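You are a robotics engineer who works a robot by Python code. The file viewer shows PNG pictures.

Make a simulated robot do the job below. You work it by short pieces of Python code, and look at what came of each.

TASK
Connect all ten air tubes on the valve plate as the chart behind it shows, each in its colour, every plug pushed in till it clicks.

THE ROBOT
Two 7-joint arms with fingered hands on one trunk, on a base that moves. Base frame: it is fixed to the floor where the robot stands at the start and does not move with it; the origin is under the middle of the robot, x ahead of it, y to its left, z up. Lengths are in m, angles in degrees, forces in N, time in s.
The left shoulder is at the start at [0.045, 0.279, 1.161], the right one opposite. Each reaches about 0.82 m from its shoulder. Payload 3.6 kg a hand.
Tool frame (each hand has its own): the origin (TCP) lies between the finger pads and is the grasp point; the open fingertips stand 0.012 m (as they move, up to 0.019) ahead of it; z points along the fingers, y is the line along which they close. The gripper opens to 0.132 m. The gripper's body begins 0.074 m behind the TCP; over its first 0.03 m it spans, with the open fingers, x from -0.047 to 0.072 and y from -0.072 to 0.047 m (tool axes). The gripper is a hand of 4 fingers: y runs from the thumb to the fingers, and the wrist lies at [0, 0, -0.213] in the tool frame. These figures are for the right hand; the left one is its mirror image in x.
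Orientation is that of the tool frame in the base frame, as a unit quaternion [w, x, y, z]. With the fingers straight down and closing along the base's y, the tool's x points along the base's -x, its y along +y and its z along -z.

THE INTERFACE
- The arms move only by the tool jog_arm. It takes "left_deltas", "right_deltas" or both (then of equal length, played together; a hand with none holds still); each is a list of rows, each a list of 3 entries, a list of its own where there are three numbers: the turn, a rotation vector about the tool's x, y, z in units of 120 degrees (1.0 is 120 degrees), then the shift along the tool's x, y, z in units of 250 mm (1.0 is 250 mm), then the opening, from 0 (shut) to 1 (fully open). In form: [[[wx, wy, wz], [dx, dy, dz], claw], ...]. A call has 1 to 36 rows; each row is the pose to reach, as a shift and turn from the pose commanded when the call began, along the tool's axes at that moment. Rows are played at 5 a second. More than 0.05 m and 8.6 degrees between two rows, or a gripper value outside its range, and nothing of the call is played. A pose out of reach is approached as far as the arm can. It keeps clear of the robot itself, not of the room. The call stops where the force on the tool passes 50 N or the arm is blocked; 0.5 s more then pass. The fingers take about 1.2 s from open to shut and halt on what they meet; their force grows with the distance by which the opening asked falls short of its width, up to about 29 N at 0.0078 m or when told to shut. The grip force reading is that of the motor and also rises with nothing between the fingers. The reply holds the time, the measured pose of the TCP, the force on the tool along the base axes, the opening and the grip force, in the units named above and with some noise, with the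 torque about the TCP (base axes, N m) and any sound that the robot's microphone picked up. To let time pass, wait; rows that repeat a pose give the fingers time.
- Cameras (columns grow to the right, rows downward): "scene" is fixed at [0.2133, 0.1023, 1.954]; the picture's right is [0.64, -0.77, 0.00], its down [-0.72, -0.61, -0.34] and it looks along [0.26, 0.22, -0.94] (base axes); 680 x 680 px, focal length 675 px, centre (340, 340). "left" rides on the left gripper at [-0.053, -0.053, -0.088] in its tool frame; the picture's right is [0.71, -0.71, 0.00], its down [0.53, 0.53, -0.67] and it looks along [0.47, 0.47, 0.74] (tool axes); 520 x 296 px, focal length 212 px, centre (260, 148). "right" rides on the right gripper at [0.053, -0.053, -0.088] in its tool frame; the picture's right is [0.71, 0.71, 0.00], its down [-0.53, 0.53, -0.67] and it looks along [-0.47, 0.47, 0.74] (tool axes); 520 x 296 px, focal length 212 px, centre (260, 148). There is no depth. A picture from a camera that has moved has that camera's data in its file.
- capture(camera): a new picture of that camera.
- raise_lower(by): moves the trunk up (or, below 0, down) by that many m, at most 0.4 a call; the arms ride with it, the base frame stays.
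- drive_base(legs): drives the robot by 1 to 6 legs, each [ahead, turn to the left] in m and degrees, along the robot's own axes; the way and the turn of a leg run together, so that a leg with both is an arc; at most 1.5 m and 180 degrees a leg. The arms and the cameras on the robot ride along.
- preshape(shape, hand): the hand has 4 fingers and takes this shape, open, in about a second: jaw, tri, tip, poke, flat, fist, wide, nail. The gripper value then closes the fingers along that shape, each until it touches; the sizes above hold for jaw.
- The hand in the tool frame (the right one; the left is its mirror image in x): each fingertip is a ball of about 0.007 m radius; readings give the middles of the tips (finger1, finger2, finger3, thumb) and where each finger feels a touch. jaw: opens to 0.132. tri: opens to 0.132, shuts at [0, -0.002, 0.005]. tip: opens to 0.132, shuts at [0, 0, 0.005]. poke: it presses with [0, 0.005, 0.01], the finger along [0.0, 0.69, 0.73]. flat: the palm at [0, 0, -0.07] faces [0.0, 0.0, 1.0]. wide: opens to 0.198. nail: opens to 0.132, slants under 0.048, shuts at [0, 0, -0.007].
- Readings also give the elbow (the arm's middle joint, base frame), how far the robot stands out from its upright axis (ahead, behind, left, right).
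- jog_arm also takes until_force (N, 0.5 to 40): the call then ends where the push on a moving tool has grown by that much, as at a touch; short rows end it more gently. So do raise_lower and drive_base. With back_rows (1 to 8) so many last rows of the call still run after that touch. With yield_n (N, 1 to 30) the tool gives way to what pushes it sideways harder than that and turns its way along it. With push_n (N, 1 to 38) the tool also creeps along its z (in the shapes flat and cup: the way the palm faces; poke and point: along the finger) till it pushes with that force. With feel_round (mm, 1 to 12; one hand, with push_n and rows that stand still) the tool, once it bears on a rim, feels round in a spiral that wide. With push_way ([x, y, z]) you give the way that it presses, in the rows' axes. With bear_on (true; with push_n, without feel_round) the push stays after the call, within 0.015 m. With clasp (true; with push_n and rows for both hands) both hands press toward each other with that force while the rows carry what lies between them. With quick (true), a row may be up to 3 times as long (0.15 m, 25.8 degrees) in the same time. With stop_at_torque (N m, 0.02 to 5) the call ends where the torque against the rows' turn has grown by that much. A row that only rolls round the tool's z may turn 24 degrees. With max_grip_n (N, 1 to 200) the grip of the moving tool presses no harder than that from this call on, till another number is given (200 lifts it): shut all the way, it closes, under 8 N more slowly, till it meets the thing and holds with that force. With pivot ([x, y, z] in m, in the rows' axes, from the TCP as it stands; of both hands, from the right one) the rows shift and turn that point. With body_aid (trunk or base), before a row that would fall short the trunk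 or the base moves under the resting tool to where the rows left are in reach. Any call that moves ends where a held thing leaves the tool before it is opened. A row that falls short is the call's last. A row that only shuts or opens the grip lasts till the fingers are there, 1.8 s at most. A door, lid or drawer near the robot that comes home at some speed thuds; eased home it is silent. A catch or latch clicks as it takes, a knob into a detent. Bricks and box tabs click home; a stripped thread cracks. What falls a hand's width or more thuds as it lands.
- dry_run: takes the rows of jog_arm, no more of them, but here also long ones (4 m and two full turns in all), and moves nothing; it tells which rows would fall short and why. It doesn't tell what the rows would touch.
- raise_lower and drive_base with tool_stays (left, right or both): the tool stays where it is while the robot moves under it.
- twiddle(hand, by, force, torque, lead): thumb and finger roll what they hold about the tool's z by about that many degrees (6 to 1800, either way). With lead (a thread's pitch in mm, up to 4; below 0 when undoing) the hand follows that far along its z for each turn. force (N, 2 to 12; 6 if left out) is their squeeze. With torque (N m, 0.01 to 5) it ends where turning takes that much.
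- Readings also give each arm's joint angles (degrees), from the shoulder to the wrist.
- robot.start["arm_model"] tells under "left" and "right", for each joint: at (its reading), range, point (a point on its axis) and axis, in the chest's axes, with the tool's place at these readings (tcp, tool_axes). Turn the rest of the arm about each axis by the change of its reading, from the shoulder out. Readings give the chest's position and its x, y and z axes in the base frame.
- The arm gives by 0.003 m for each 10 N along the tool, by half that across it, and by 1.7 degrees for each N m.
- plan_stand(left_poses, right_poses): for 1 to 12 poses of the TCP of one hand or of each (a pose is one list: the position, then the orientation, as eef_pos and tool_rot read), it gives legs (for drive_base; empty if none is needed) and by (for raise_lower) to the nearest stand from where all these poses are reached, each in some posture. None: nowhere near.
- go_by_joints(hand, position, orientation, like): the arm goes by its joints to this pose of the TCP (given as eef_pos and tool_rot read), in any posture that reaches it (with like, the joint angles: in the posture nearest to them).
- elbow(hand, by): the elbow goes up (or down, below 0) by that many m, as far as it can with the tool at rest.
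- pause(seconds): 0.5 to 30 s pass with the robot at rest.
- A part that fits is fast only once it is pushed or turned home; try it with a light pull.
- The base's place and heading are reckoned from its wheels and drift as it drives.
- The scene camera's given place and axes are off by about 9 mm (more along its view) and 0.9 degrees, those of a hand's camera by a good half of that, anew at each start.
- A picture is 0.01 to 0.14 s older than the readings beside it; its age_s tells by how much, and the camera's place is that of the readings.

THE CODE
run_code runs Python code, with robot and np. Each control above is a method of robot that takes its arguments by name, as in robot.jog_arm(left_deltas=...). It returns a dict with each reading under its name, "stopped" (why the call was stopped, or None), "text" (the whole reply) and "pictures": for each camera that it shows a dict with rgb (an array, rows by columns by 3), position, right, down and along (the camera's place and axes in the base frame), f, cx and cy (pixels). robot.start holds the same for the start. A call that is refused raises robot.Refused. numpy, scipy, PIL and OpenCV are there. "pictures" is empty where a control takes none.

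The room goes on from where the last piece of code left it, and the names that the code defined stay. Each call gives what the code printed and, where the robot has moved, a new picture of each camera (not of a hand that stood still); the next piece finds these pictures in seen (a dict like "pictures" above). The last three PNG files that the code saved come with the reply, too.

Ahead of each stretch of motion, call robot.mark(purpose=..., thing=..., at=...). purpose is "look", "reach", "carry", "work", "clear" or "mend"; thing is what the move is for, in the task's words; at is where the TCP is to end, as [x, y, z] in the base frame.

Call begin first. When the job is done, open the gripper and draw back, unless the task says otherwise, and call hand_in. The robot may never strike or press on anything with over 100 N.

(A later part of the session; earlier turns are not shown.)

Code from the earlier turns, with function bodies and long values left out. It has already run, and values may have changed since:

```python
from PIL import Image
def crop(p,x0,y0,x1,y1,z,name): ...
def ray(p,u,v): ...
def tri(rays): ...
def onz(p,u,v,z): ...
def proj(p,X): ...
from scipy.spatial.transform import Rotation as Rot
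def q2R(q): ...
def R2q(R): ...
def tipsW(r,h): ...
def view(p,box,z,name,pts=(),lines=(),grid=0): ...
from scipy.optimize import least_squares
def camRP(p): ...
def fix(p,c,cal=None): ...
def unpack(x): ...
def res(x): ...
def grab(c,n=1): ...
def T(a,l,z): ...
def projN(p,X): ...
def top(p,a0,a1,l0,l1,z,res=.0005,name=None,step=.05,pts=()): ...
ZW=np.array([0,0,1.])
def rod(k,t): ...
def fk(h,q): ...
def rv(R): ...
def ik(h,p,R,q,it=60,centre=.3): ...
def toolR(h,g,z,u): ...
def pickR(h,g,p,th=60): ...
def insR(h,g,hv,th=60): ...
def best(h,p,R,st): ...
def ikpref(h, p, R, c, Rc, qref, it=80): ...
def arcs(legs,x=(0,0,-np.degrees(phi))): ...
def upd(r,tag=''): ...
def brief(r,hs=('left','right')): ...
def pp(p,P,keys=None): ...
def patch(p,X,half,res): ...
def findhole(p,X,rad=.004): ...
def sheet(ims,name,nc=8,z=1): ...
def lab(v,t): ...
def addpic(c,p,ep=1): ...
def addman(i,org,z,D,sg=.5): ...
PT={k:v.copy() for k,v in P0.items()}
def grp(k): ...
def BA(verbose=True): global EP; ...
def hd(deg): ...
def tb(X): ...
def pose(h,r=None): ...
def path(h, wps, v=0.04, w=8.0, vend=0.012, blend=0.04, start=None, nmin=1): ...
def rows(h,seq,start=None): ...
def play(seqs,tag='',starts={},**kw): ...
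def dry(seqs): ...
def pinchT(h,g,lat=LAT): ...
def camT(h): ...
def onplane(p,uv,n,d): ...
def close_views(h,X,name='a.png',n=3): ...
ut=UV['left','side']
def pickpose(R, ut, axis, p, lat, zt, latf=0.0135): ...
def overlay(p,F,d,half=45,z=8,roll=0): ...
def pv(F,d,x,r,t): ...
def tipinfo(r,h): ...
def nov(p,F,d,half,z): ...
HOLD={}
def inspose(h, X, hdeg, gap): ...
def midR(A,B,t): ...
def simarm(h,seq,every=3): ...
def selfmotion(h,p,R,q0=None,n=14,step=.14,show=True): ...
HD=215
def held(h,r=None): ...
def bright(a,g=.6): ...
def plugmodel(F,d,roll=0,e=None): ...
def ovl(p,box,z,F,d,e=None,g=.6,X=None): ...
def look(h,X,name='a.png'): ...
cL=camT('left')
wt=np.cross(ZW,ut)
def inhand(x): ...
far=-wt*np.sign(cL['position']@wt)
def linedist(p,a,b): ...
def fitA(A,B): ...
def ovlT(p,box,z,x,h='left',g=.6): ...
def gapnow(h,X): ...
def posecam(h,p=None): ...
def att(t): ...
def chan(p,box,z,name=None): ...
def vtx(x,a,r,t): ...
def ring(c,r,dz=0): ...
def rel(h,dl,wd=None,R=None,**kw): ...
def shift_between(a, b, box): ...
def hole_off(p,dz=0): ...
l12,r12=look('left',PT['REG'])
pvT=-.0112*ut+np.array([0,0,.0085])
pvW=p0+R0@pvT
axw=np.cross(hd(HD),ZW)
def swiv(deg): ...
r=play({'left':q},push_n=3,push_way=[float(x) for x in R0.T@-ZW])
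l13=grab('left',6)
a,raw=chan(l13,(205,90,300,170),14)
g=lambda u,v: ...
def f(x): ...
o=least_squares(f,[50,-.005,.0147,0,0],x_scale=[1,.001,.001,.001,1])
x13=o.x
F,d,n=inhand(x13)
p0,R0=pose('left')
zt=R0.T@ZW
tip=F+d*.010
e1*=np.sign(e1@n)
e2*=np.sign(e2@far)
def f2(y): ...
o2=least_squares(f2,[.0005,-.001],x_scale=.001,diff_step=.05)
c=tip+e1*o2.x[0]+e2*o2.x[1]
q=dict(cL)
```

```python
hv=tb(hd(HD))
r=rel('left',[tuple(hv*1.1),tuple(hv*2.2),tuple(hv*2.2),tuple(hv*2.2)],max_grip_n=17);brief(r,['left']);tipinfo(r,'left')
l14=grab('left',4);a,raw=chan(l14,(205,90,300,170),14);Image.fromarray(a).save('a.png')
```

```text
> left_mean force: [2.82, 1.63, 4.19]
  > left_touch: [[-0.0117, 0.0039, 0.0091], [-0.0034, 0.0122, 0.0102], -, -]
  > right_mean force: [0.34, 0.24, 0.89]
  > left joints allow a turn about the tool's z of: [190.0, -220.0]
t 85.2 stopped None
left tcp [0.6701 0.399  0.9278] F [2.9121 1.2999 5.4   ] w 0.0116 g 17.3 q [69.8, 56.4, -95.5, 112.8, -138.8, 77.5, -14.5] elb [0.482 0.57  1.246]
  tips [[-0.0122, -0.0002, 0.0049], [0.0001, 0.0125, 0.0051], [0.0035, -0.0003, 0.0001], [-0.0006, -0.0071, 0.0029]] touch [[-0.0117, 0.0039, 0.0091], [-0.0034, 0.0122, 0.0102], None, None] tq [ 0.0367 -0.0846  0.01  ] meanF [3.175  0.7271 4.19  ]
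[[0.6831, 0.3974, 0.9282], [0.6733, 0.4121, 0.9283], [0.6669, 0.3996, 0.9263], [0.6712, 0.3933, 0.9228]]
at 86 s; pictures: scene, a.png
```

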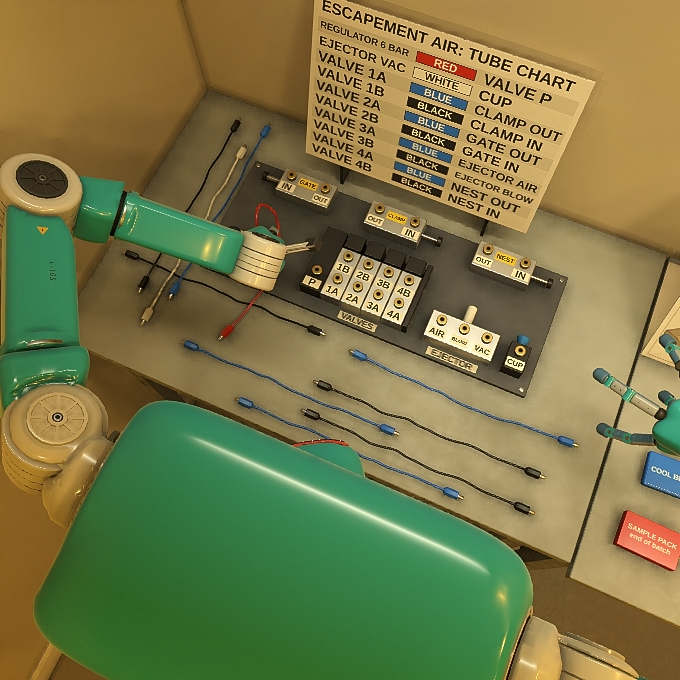

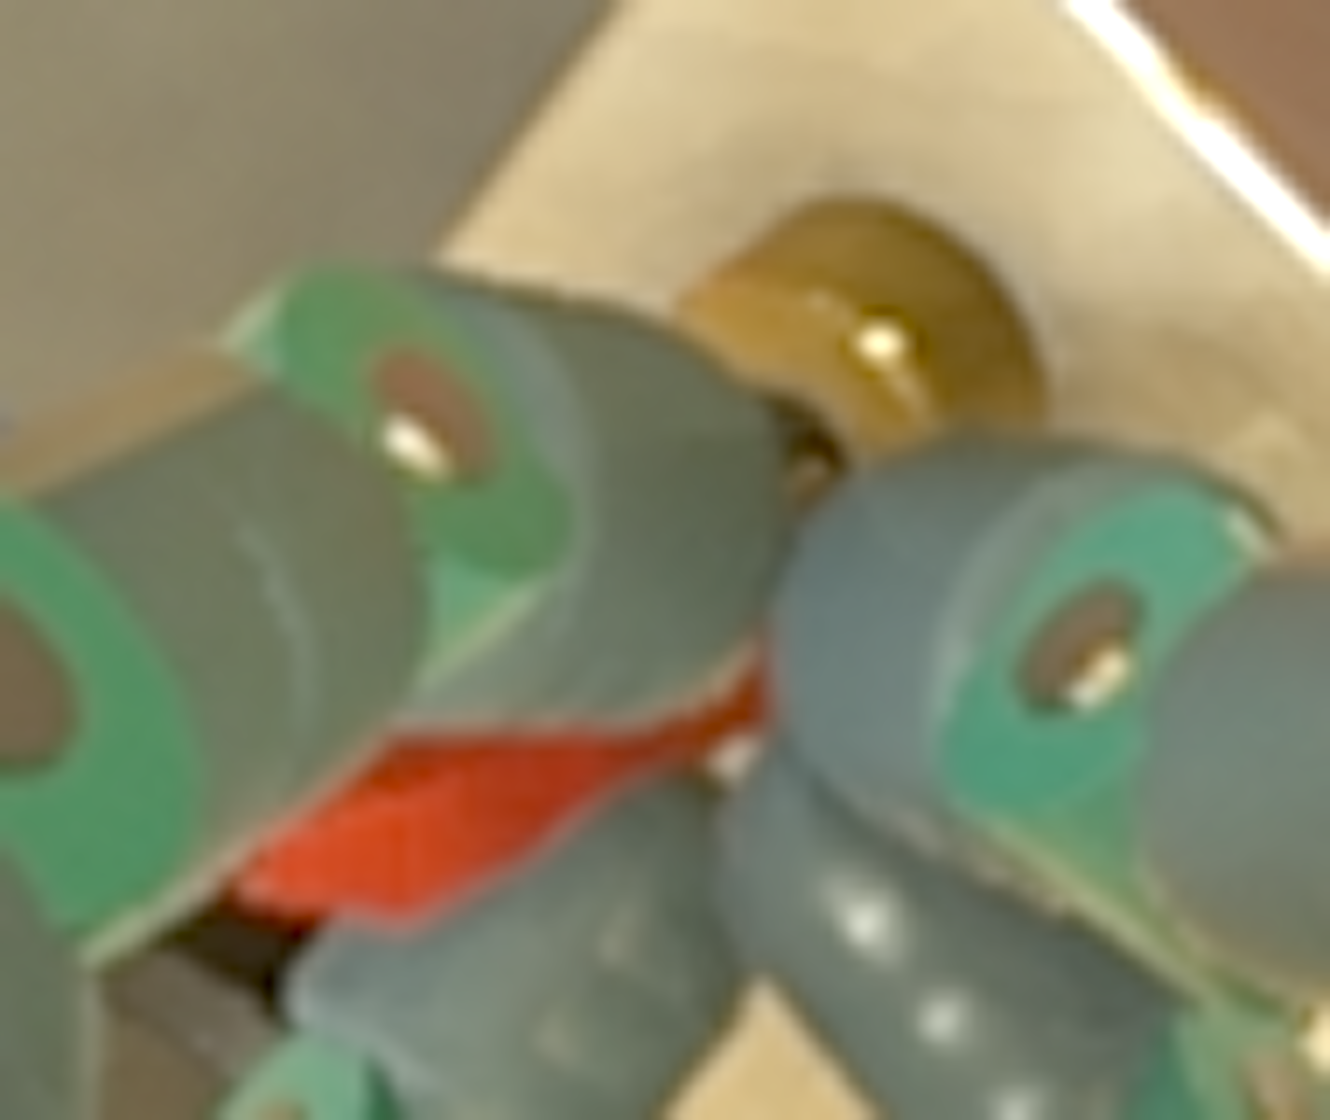

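```python
def fitplug(g,A,A2,edge,B=None,x0=(45,-.005,.0147,0,0)):
    def f(x):
        a=proj(cL,vtx(x,-.02,.0069,60));b=proj(cL,vtx(x,0,.0069,60))
        return np.r_[(a-g(*A))/.3,(proj(cL,vtx(x,-.02,.0069,120))-g(*A2))/.6,[linedist(g(*q),a,b)/.25 for q in edge],(x[3]+.0002)/.0003,x[4]/10]
    o=least_squares(f,x0,x_scale=[1,.001,.001,.001,1]);print(o.x,o.fun.round(1));return o.x
x14=fitplug(g,(412,927),(400,785),[(480,890),(700,750),(765,715)])
F,d,n=inhand(x14);HOLD['left'].update(F=F,d=d);gapnow('left',PT['REG']);p0,R0=pose('left');zt=R0.T@ZW;tip=F+d*.010
def f2(y):
    c=tip+e1*y[0]+e2*y[1];dist=lambda R,q:np.linalg.norm(R-g(*q),axis=1).min()
    return np.r_[[dist(ring(c,.0088,-.0075),q) for q in[(860,197),(960,240),(1035,345)]],[dist(ring(c,.0032),q)*1.5 for q in[(775,392),(815,408),(845,450)]]]
o2=least_squares(f2,[-.001,-.001],x_scale=.001,diff_step=.05);print('hole - tip: towards hand, far',o2.x*1000,o2.fun.round(2))
c=tip+e1*o2.x[0]+e2*o2.x[1];q=dict(cL);q['rgb']=bright(l14['rgb'])
view(q,(205,90,300,170),14,'a.png',lines=[ring(c,.0082),ring(c,.0032),ring(c,.0088,-.0075)]+[projN(cL,np.array(l))[0] for l in plugmodel(F,d,np.radians(x14[4]),far)]);print(tb(R0@(c-tip)))
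```

```text
[44.4216 -0.0047  0.0136 -0.0002  1.6344] [ 0.5  0.1 -0.5  0.7 -0.7  0.7 -0.4 -0.   0.2]
pin tip - hole (mm) [-3.3 -3.6  2.7] tilt 13.1 face height 12.4
hole - tip: towards hand, far [-3.0304 -0.6001] [0.35 0.6  0.38 0.32 0.27 0.39]
[ 0.0028  0.0012 -0.    ]
at 86 s; pictures: a.png
```

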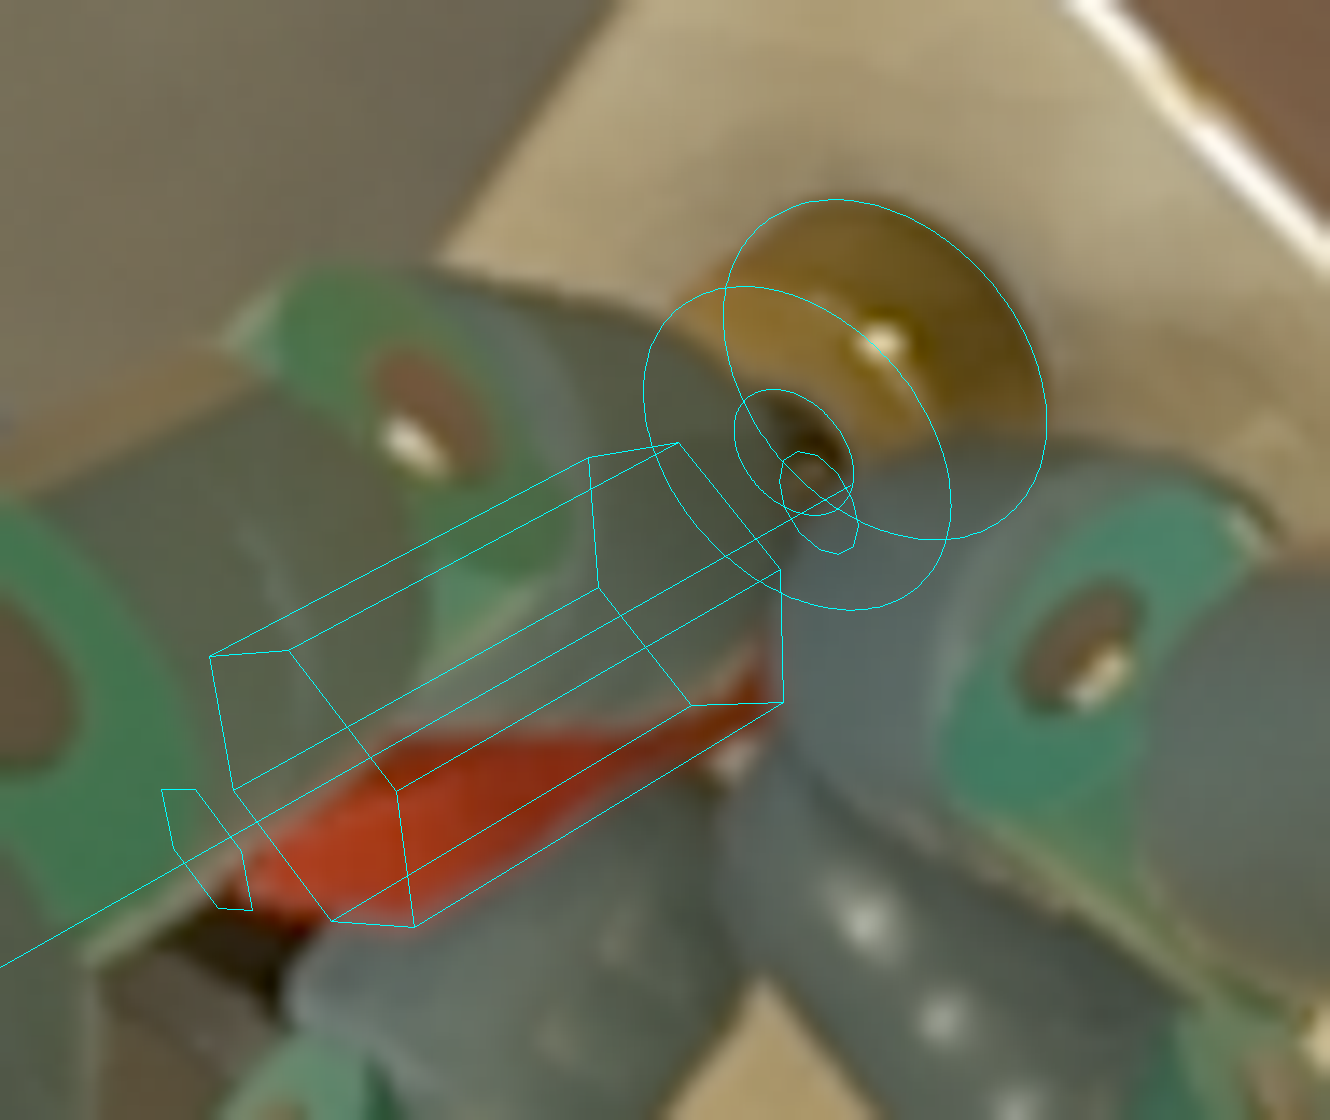

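```python
holeW=p0+R0@c   # the hole in the frame of the present readings
pe,Re=inspose('left',holeW,HD,.003)
q=[(p0+[0,0,.002],R0,0)]+[(p0+[0,0,.002]+(pe-p0-[0,0,.002])*t,midR(R0,Re,t),0) for t in(.35,.7,1,1,1)]
r=play({'left':q});brief(r,['left']);tipinfo(r,'left');gapnow('left',PT['REG']);gapnow('left',holeW)
l15=grab('left',4);a,raw=chan(l15,(205,90,300,170),14);Image.fromarray(a).save('a.png')
```

```text
> left_mean force: [-0.05, 0.24, 0.17]
  > left_touch: [[-0.0116, 0.0036, 0.0098], [-0.0034, 0.011, 0.0099], -, -]
  > right_mean force: [0.43, -0.3, -0.2]
  > left joints allow a turn about the tool's z of: [200.0, -190.0]
t 89.5 stopped None
left tcp [0.6686 0.3975 0.9256] F [-0.9046 -0.5583 -0.4   ] w 0.0116 g 16.5 q [67.8, 51.6, -99.4, 114.9, -153.4, 88.4, -5.0] elb [0.493 0.554 1.226]
  tips [[-0.0122, -0.0002, 0.0049], [0.0001, 0.0125, 0.0051], [0.0035, -0.0003, 0.0001], [-0.0006, -0.0071, 0.0029]] touch [[-0.0116, 0.0036, 0.0098], [-0.0034, 0.011, 0.0099], None, None] tq [ 0.0066 -0.0125  0.    ] meanF [0.0229 0.2441 0.17  ]
[[0.6814, 0.3958, 0.9282], [0.6715, 0.4104, 0.9283], [0.6659, 0.3983, 0.9236], [0.6709, 0.3924, 0.9203]]
pin tip - hole (mm) [-1.4 -2.9  3. ] tilt 0.1 face height 13.0
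pin tip - hole (mm) [-0.9 -0.5  0.3] tilt 0.1 face height 10.3
at 90 s; pictures: scene, left, a.png
```

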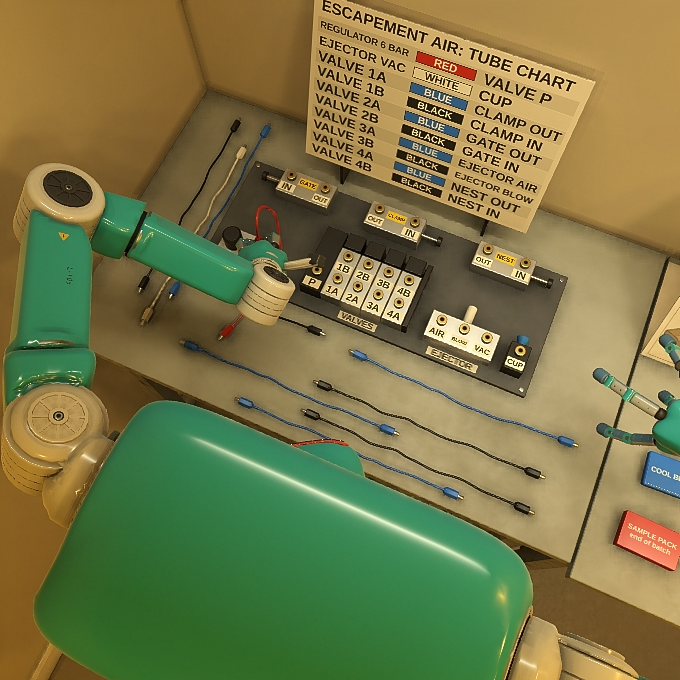

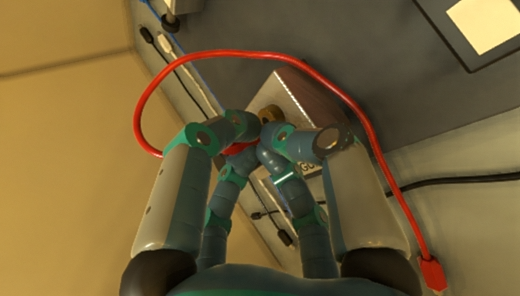

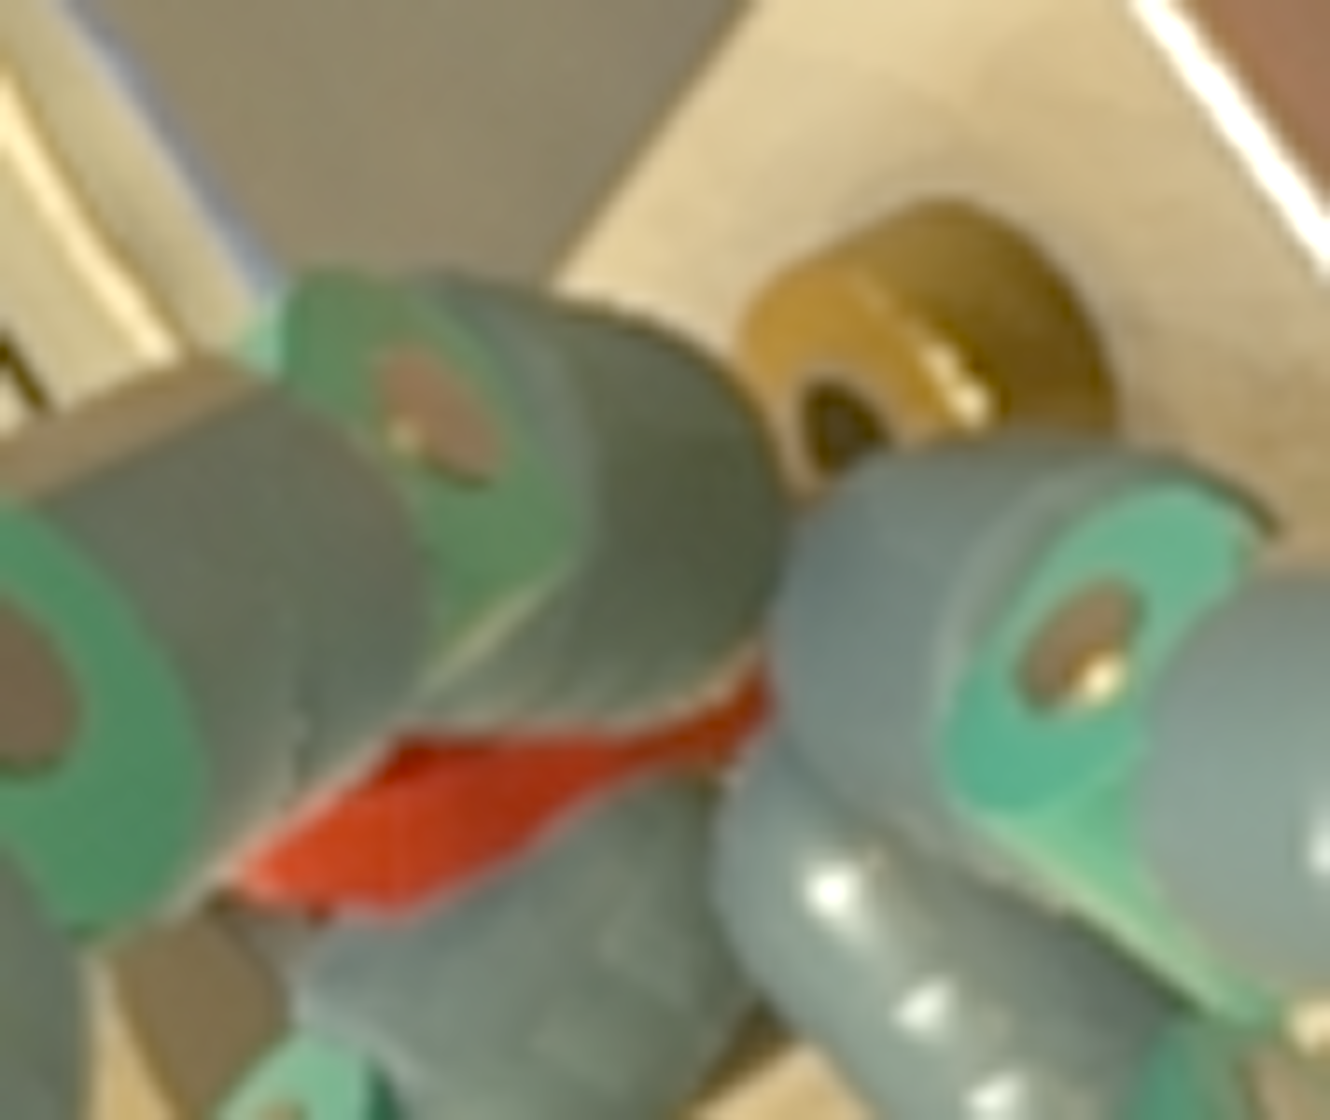

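```python
x15=fitplug(g,(402,915),(400,778),[(470,887),(690,770),(760,735)])
F,d,n=inhand(x15);HOLD['left'].update(F=F,d=d);gapnow('left',PT['REG']);p0,R0=pose('left');zt=R0.T@ZW;tip=F+d*.010
uvh=g(848,432)
for dz in(0,.001,.002,.003):
    X=onplane(cL,uvh,zt,zt@tip-dz);print(dz,(tb(R0@(X-tip))*1000).round(1),(tb(p0+R0@X-PT['REG'])*1000).round(1))
q=dict(cL);q['rgb']=bright(l15['rgb']);c=onplane(cL,uvh,zt,zt@tip-.002)
view(q,(205,90,300,170),14,'a.png',lines=[ring(c,.0082),ring(c,.0032),ring(c,.0088,-.0075)]+[projN(cL,np.array(l))[0] for l in plugmodel(F,d,np.radians(x15[4]),far)])
```

```text
[39.1863 -0.0034  0.0134 -0.0002 -1.1616] [ 0.9  0.3 -0.9  0.8 -0.9  0.2 -0.  -0.  -0.1]
pin tip - hole (mm) [-3.  -4.   2.2] tilt 5.2 face height 12.2
0 [ 3.5 -0.   0. ] [ 0.5 -4.1  2.2]
0.001 [ 3.8  1.3 -1. ] [ 0.8 -2.7  1.2]
0.002 [ 4.   2.7 -2. ] [ 1.  -1.4  0.2]
0.003 [ 4.3  4.  -3. ] [ 1.3 -0.1 -0.8]
at 90 s; pictures: a.png
```

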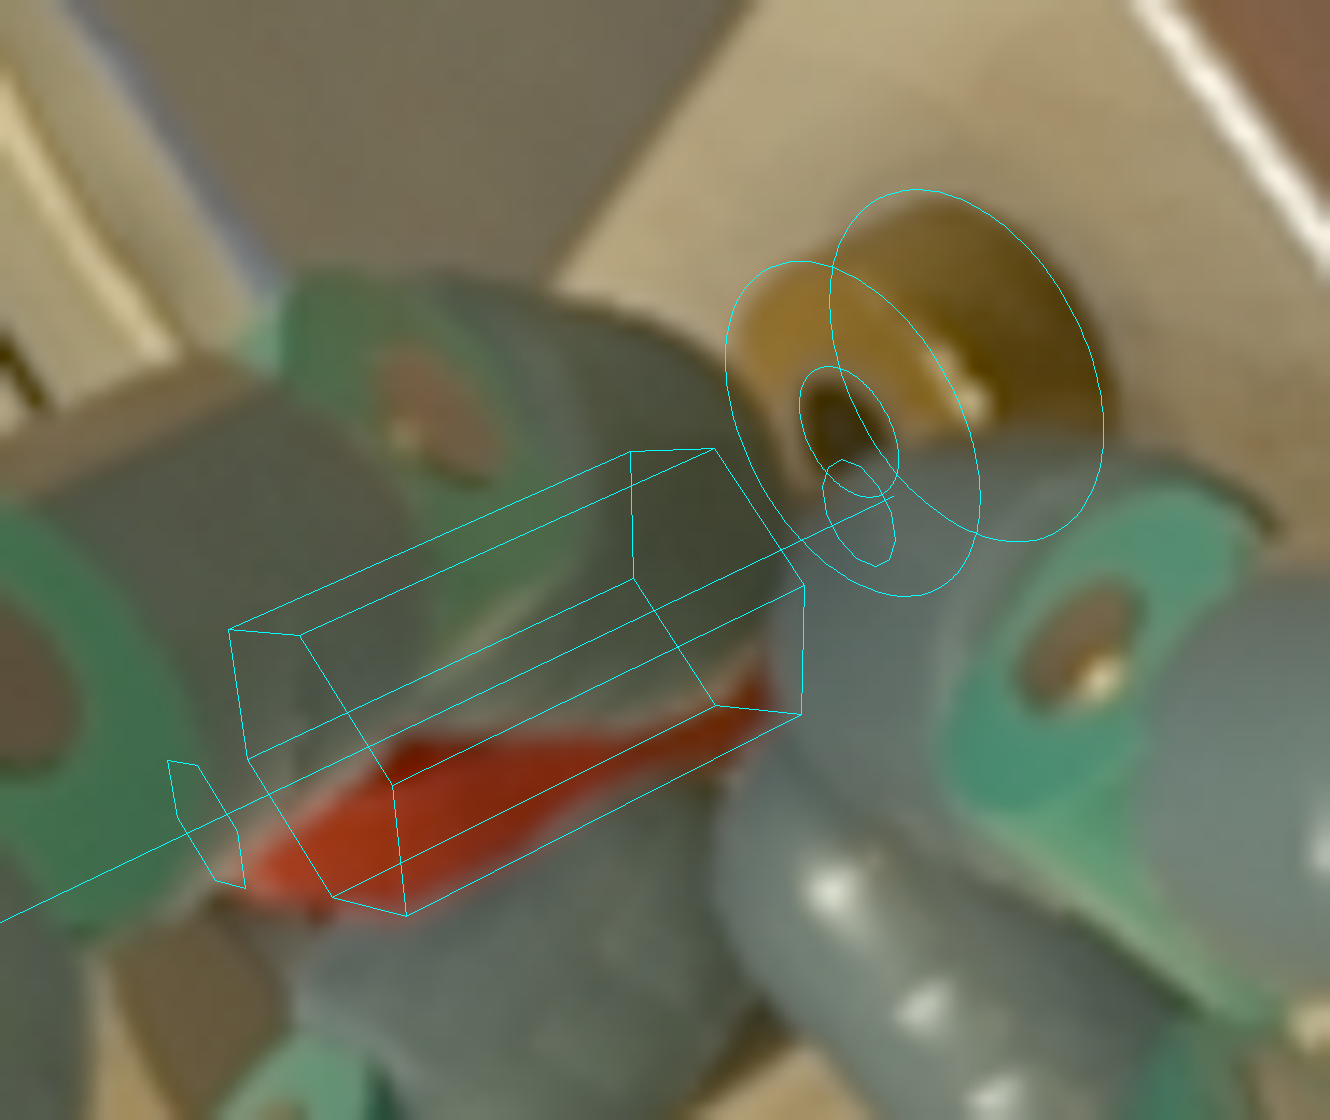

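```python
holeW=p0+R0@onplane(cL,uvh,zt,zt@tip-.0017)
pe,Re=inspose('left',holeW,HD,.003)
q=[(p0+(pe-p0)*t,midR(R0,Re,t),0) for t in(.5,1,1,1)]
r=play({'left':q});gapnow('left',holeW);l16=grab('left',2)
p0,R0=pose('left')
r=play({'left':[(p0,R0,0)]*4},push_n=16,feel_round=3,push_way=[float(x) for x in R0.T@-ZW]);brief(r,['left']);tipinfo(r,'left');gapnow('left',PT['REG'])
l17=grab('left',4);sheet([chan(l16,(205,90,300,170),9)[0],chan(l17,(205,90,300,170),9)[0]],'a.png')
```

```text
> left_mean force: [0.12, -0.2, 0.04]
  > left_touch: [[-0.011, 0.0042, 0.0095], [-0.003, 0.0112, 0.0102], -, -]
  > right_mean force: [-0.1, -0.01, 0.11]
  > left joints allow a turn about the tool's z of: [200.0, -180.0]
pin tip - hole (mm) [-0.9  0.9  1.6] tilt 0.4 face height 11.6
  > left_mean force: [-0.66, -0.2, 6.54]
  > left_touch: [[-0.011, 0.003, 0.0096], [-0.0025, 0.0111, 0.0095], [0.0231, -0.004, -0.005], -]
  > right_mean force: [0.04, -0.06, -0.03]
  > left joints allow a turn about the tool's z of: [210.0, -160.0]
  > the left tool went since the first touch: [0.0014, -0.0026, -0.0092]
  > stopped in row 4 (left hand): it sank and bears again, or is held from two sides; the commanded pose is now the measured one
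t 100.5 stopped stopped in row 4 (left hand): it sank and bears again, or is held from two sides; the commanded pose is now the measured one
left tcp [0.671  0.3979 0.9154] F [-1.9852 -0.3299  2.7   ] w 0.0116 g 16.8 q [66.9, 43.6, -107.5, 110.0, -164.9, 98.2, 3.3] elb [0.504 0.522 1.201]
  tips [[-0.0122, -0.0002, 0.0049], [0.0001, 0.0111, 0.0053], [0.0035, -0.0003, 0.0001], [-0.0006, -0.0071, 0.0029]] touch [[-0.011, 0.003, 0.0096], [-0.0025, 0.0111, 0.0095], [0.0231, -0.004, -0.005], None] tq [-0.0308  0.1037 -0.03  ] meanF [-0.6896  0.0033  6.54  ]
[[0.683, 0.3957, 0.9202], [0.6733, 0.4093, 0.9194], [0.6686, 0.399, 0.913], [0.6742, 0.3936, 0.9099]]
pin tip - hole (mm) [ 2.3 -1.4 -4.9] tilt 8.5 face height 5.0
at 101 s; pictures: scene, left, a.png
```

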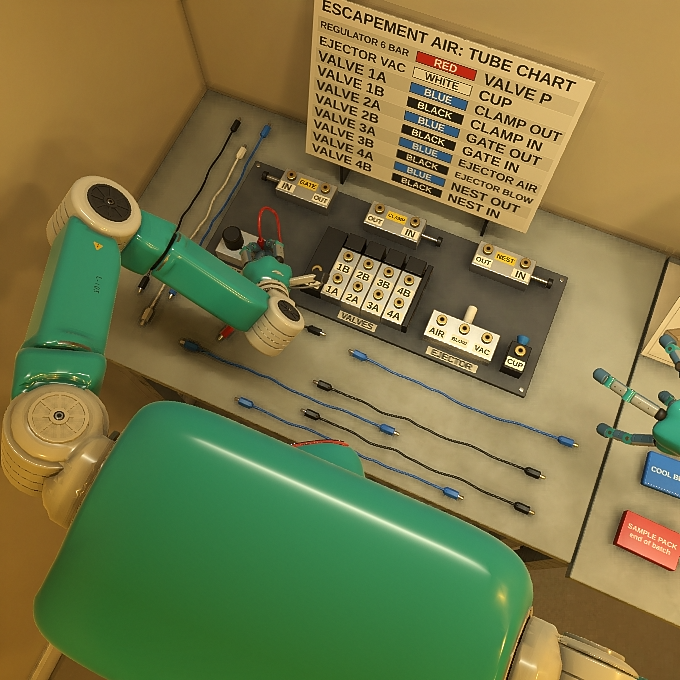

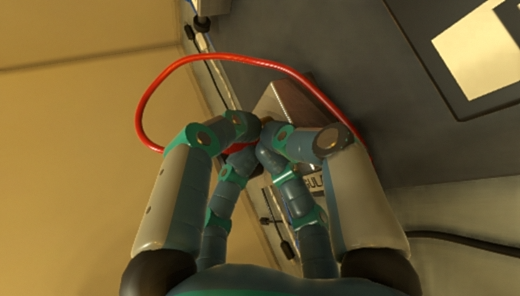

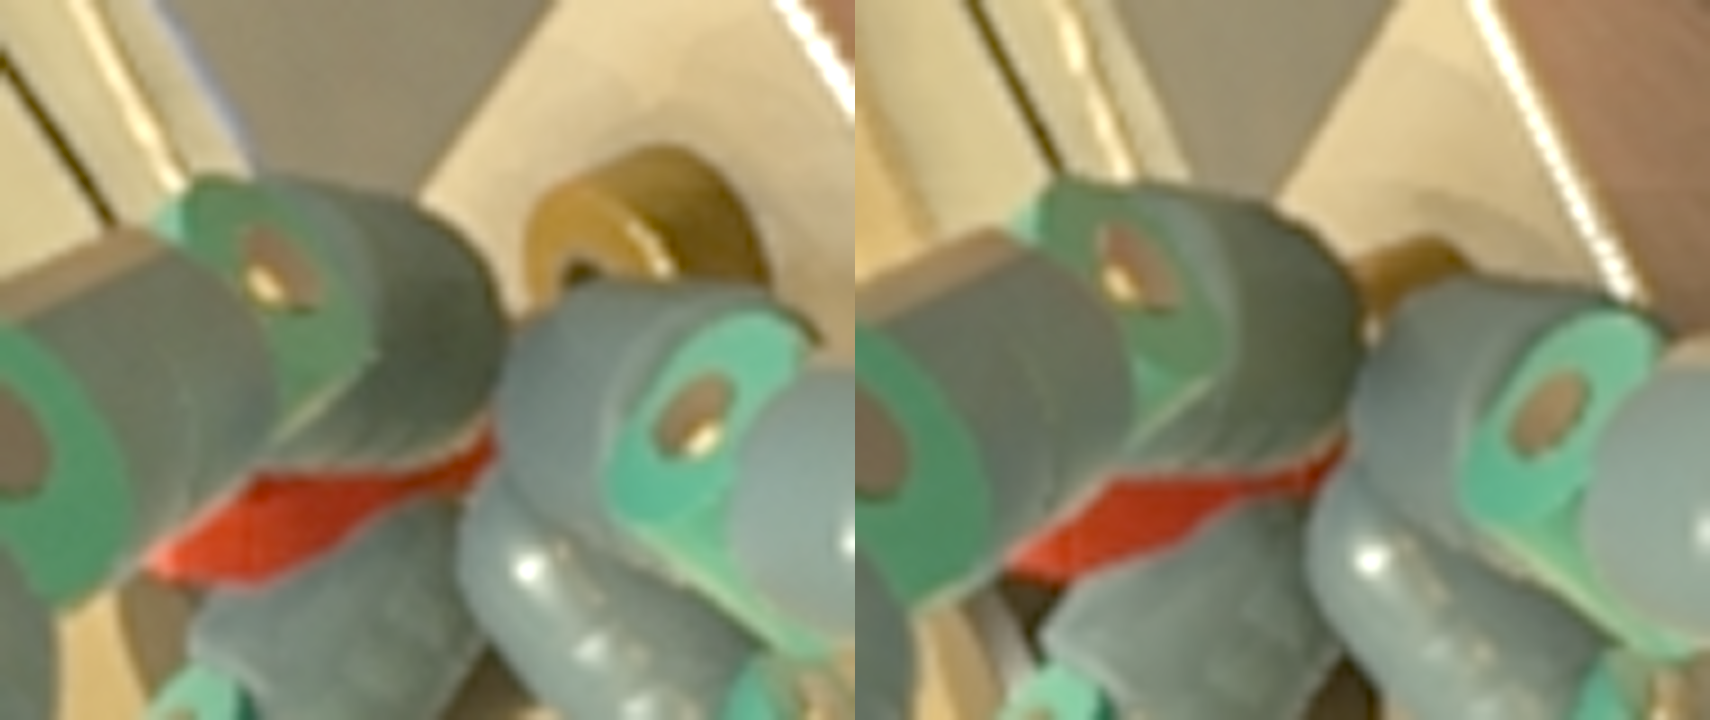

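```python
print(r['text'][-900:])
g9=lambda u,v:np.array([205+(u-855)/9,90+v/9])
x17=fitplug(g9,(1068,585),(1068,505),[(1130,560),(1290,490),(1320,475)])
F,d,n=inhand(x17);HOLD['left'].update(F=F,d=d);gapnow('left',PT['REG'])
p0,R0=pose('left');pvW=p0+R0@pvT;print(np.degrees(np.arcsin(-R0[2,2])),tb(R0@wt))
q=[swiv(a)+(0,) for a in(4,9,14,18,18)]
r=play({'left':q},push_n=3,push_way=[float(x) for x in R0.T@-ZW]);brief(r,['left']);tipinfo(r,'left')
l18=grab('left',4);sheet([chan(l18,(205,90,300,170),14)[0]],'a.png')
```

```text
[0.4, -0.1, -0.1]
right_mean force: [0.04, -0.06, -0.03]
right_torque: [0.03, 0.01, 0.0]
right_width: 0.1318
right_gripper_force: 0.0
right_shape: jaw
right_fingertips: [[0.0721, -0.0001, 0.0048], [-0.0001, 0.0724, 0.0046], [-0.0722, -0.0001, 0.0041], [-0.0002, -0.0734, 0.0047]]
right_joint angles: [0.1, 59.0, 2.7, 122.9, -94.2, 57.1, 19.9]
right_elbow: [0.3723, -0.3619, 1.1136]
left joints allow a turn about the tool's z of: [210.0, -160.0]
the left tool went since the first touch: [0.0014, -0.0026, -0.0092]
trunk travel left (down, up): [-0.549, 0.127]
robot x, y, heading: [0.1653, 0.1512, 17.2]
stands out: [0.494, 0.25, 0.497, 0.628]
chest position: [0.1653, 0.1522, 1.2716]
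chest axes: [[0.9551, 0.2962, -0.0046], [-0.2962, 0.9551, 0.0002], [0.0044, 0.0012, 1.0]]
stopped in row 4 (left hand): it sank and bears again, or is held from two sides; the commanded pose is now the measured one
[34.9645 -0.0049  0.0131 -0.0002 -5.7305] [ 0.6  0.2 -0.8  0.4 -0.4 -0.4  0.4 -0.  -0.6]
pin tip - hole (mm) [ 2.1 -1.6 -3.4] tilt 4.3 face height 6.5
30.68287063188147 [-0.579   0.8154  0.0036]
  > left_touch: [[-0.0112, 0.002, 0.0105], [-0.0038, 0.011, 0.0084], -, -]
  > left joints allow a turn about the tool's z of: [210.0, -170.0]
  > stopped in row 3 (left hand): the held thing left the tool; the commanded pose is now the measured one
t 101.6 stopped stopped in row 3 (left hand): the held thing left the tool; the commanded pose is now the measured one
left tcp [0.6719 0.3985 0.9153] F [ 0.5806 -0.4929  1.9   ] w 0.0115 g 17.1 q [67.9, 46.6, -105.1, 111.8, -159.9, 93.2, 0.8] elb [0.501 0.532 1.21 ]
  tips [[-0.0122, -0.0002, 0.0049], [0.0001, 0.0111, 0.0053], [0.0035, -0.0003, 0.0001], [-0.0006, -0.0071, 0.0029]] touch [[-0.0112, 0.002, 0.0105], [-0.0038, 0.011, 0.0084], None, None] tq [ 0.036 -0.053 -0.01 ] meanF None
[[0.6843, 0.3966, 0.9191], [0.6745, 0.4101, 0.9184], [0.6693, 0.3994, 0.9131], [0.6747, 0.3938, 0.9099]]
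at 103 s; pictures: scene, left, a.png
```

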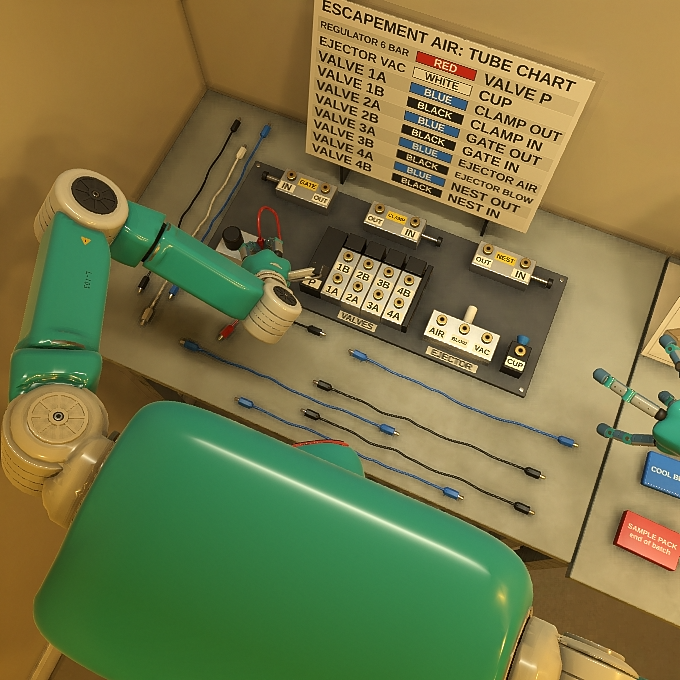

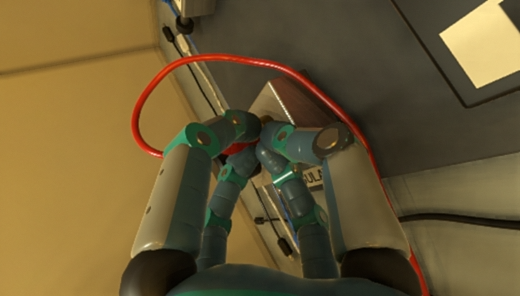

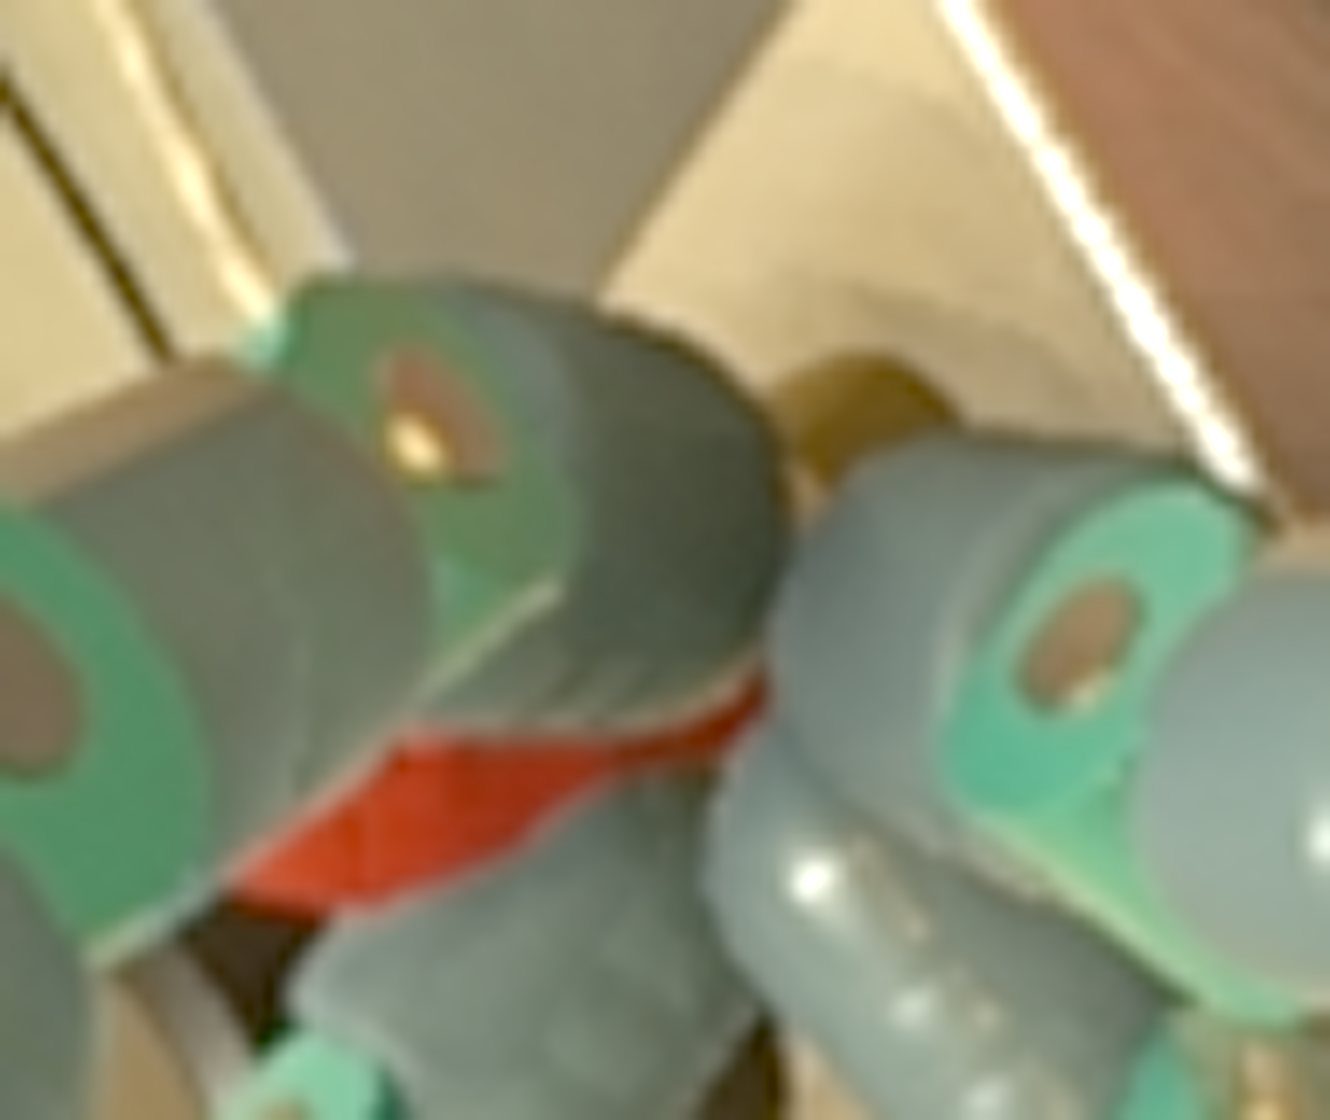

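```python
p0,R0=pose('left');pvW=p0+R0@pvT;print(np.degrees(np.arcsin(-R0[2,2])))
q=[swiv(a)+(0,) for a in(4,8,12,12)]
r=play({'left':q},push_n=3,push_way=[float(x) for x in R0.T@-ZW]);brief(r,['left']);tipinfo(r,'left');l19=grab('left',2)
if not r['stopped']:
    r=rel('left',[(0,0,-z) for z in(1.5,3,4.5,6,7.5,9)],until_force=13);brief(r,['left']);tipinfo(r,'left')
l20=grab('left',3);sheet([chan(l19,(205,90,300,170),9)[0],chan(l20,(205,90,300,170),9)[0]],'a.png');print(r.keys())
```

```text
36.76753204255526
  > left_touch: [[-0.0104, 0.0039, 0.0099], [-0.0029, 0.0107, 0.0088], -, -]
  > left joints allow a turn about the tool's z of: [200.0, -200.0]
t 105.9 stopped None
left tcp [0.6718 0.3983 0.918 ] F [0.1551 1.5218 5.2   ] w 0.0115 g 17.0 q [69.9, 51.9, -101.0, 112.7, -148.8, 83.1, -5.9] elb [0.494 0.552 1.238]
  tips [[-0.0122, -0.0002, 0.0049], [0.0001, 0.0111, 0.0053], [0.0035, -0.0003, 0.0001], [-0.0006, -0.0071, 0.0029]] touch [[-0.0104, 0.0039, 0.0099], [-0.0029, 0.0107, 0.0088], None, None] tq [ 0.1198 -0.1206  0.03  ] meanF None
[[0.6847, 0.3966, 0.9199], [0.6749, 0.4101, 0.9192], [0.6689, 0.399, 0.9161], [0.6737, 0.393, 0.9128]]
  > left_touch: [[-0.0104, 0.0045, 0.01], [-0.0033, 0.0108, 0.0096], -, -]
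  > left joints allow a turn about the tool's z of: [200.0, -200.0]
  > heard: snap
t 107.9 stopped None
left tcp [0.6701 0.3971 0.914 ] F [-0.8954  3.206  15.3   ] w 0.0116 g 16.8 q [69.3, 51.2, -101.2, 112.0, -149.7, 83.2, -5.4] elb [0.493 0.553 1.23 ]
  tips [[-0.0122, -0.0002, 0.0049], [0.0001, 0.0111, 0.0053], [0.0035, -0.0003, 0.0001], [-0.0006, -0.0071, 0.0029]] touch [[-0.0104, 0.0045, 0.01], [-0.0033, 0.0108, 0.0096], None, None] tq [ 0.1146 -0.1714  0.05  ] meanF None
[[0.683, 0.3955, 0.9161], [0.6731, 0.409, 0.9153], [0.6672, 0.3979, 0.9121], [0.6721, 0.3919, 0.9088]]
dict_keys(['stopped', 'text', 'time_s', 'left_eef_pos', 'left_tool_rot', 'left_wrist_force', 'left_torque', 'left_width', 'left_gripper_force', 'left_shape', 'left_fingertips', 'left_touch', 'left_joint angles', 'left_elbow', 'right_eef_pos', 'right_tool_rot', 'right_wrist_force', 'right_torque', 'right_width', 'right_gripper_force', 'right_shape', 'right_fingertips', 'right_joint angles', 'right_elbow', "left joints allow a turn about the tool's z of", 'trunk travel left (down, up)', 'robot x, y, heading', 'stands out', 'chest position', 'chest axes', 'heard', 'pictures'])
at 109 s; pictures: scene, left, a.png
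```

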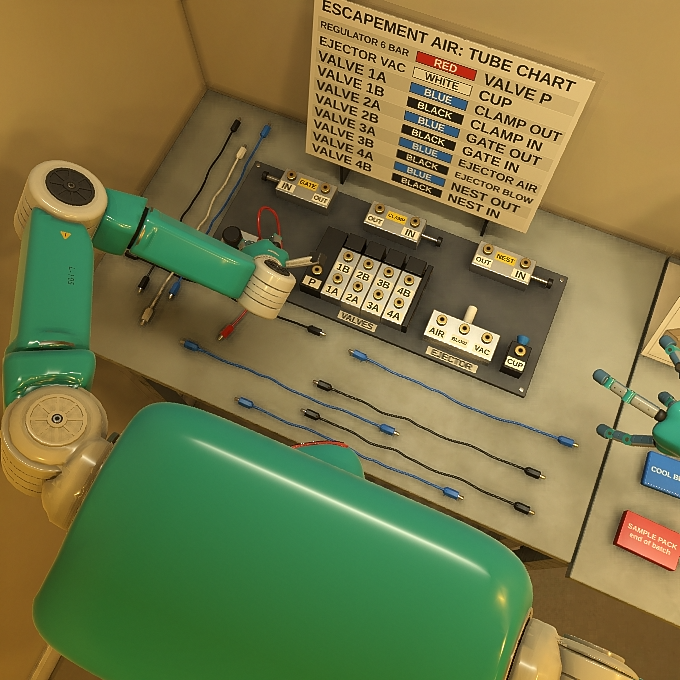

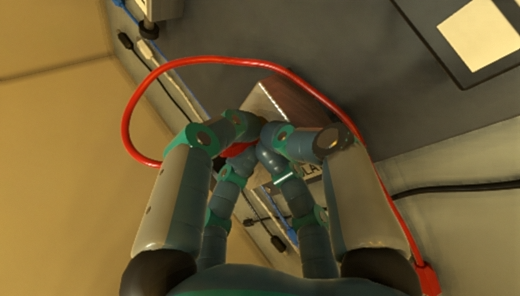

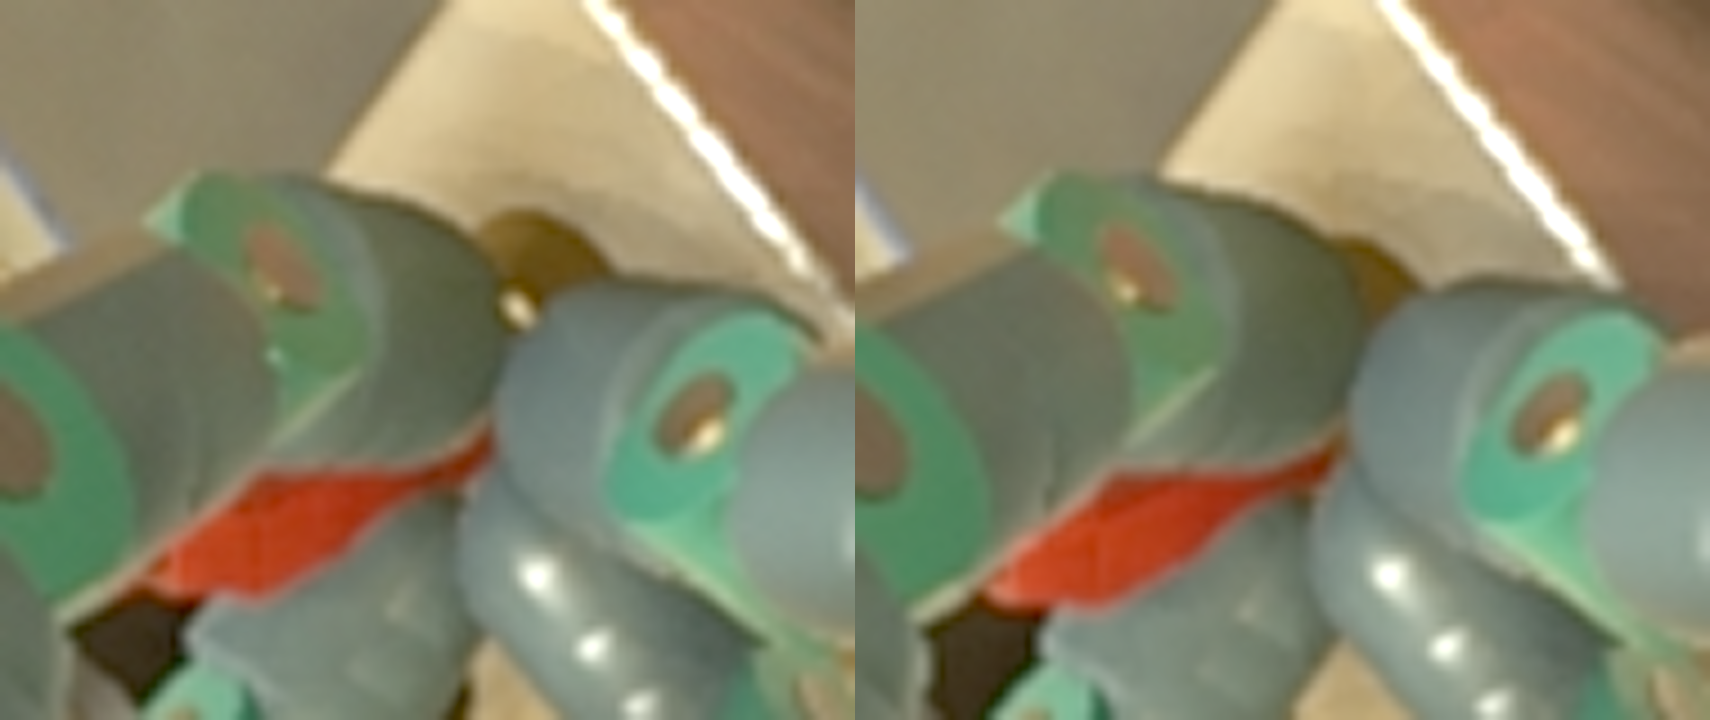

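```python
r=rel('left',[(0,0,3),(0,0,6.3),(0,0,6.3),(0,0,6.3)]);brief(r,['left']);tipinfo(r,'left')
l21=grab('left',2);sheet([chan(l20,(205,90,300,170),9)[0],chan(l21,(205,90,300,170),9)[0]],'a.png')
```

```text
> left_mean force: [-0.35, 2.07, 5.26]
  > left_touch: [[-0.011, 0.005, 0.0105], [-0.003, 0.0117, 0.0089], -, -]
  > right_mean force: [0.06, -0.02, 0.18]
  > left joints allow a turn about the tool's z of: [200.0, -200.0]
t 111.5 stopped None
left tcp [0.6699 0.3972 0.9143] F [-0.6087  3.1176  4.5   ] w 0.0115 g 16.9 q [69.5, 51.6, -101.0, 112.3, -149.1, 82.9, -5.8] elb [0.495 0.553 1.233]
  tips [[-0.0122, -0.0002, 0.0049], [0.0001, 0.0111, 0.0053], [0.0035, -0.0003, 0.0001], [-0.0006, -0.0071, 0.0029]] touch [[-0.011, 0.005, 0.0105], [-0.003, 0.0117, 0.0089], None, None] tq [ 0.0617 -0.0713  0.03  ] meanF [0.2752 2.0813 5.26  ]
[[0.6828, 0.3955, 0.9162], [0.673, 0.409, 0.9155], [0.667, 0.3979, 0.9125], [0.6718, 0.3919, 0.9091]]
at 112 s; pictures: scene, a.png
```

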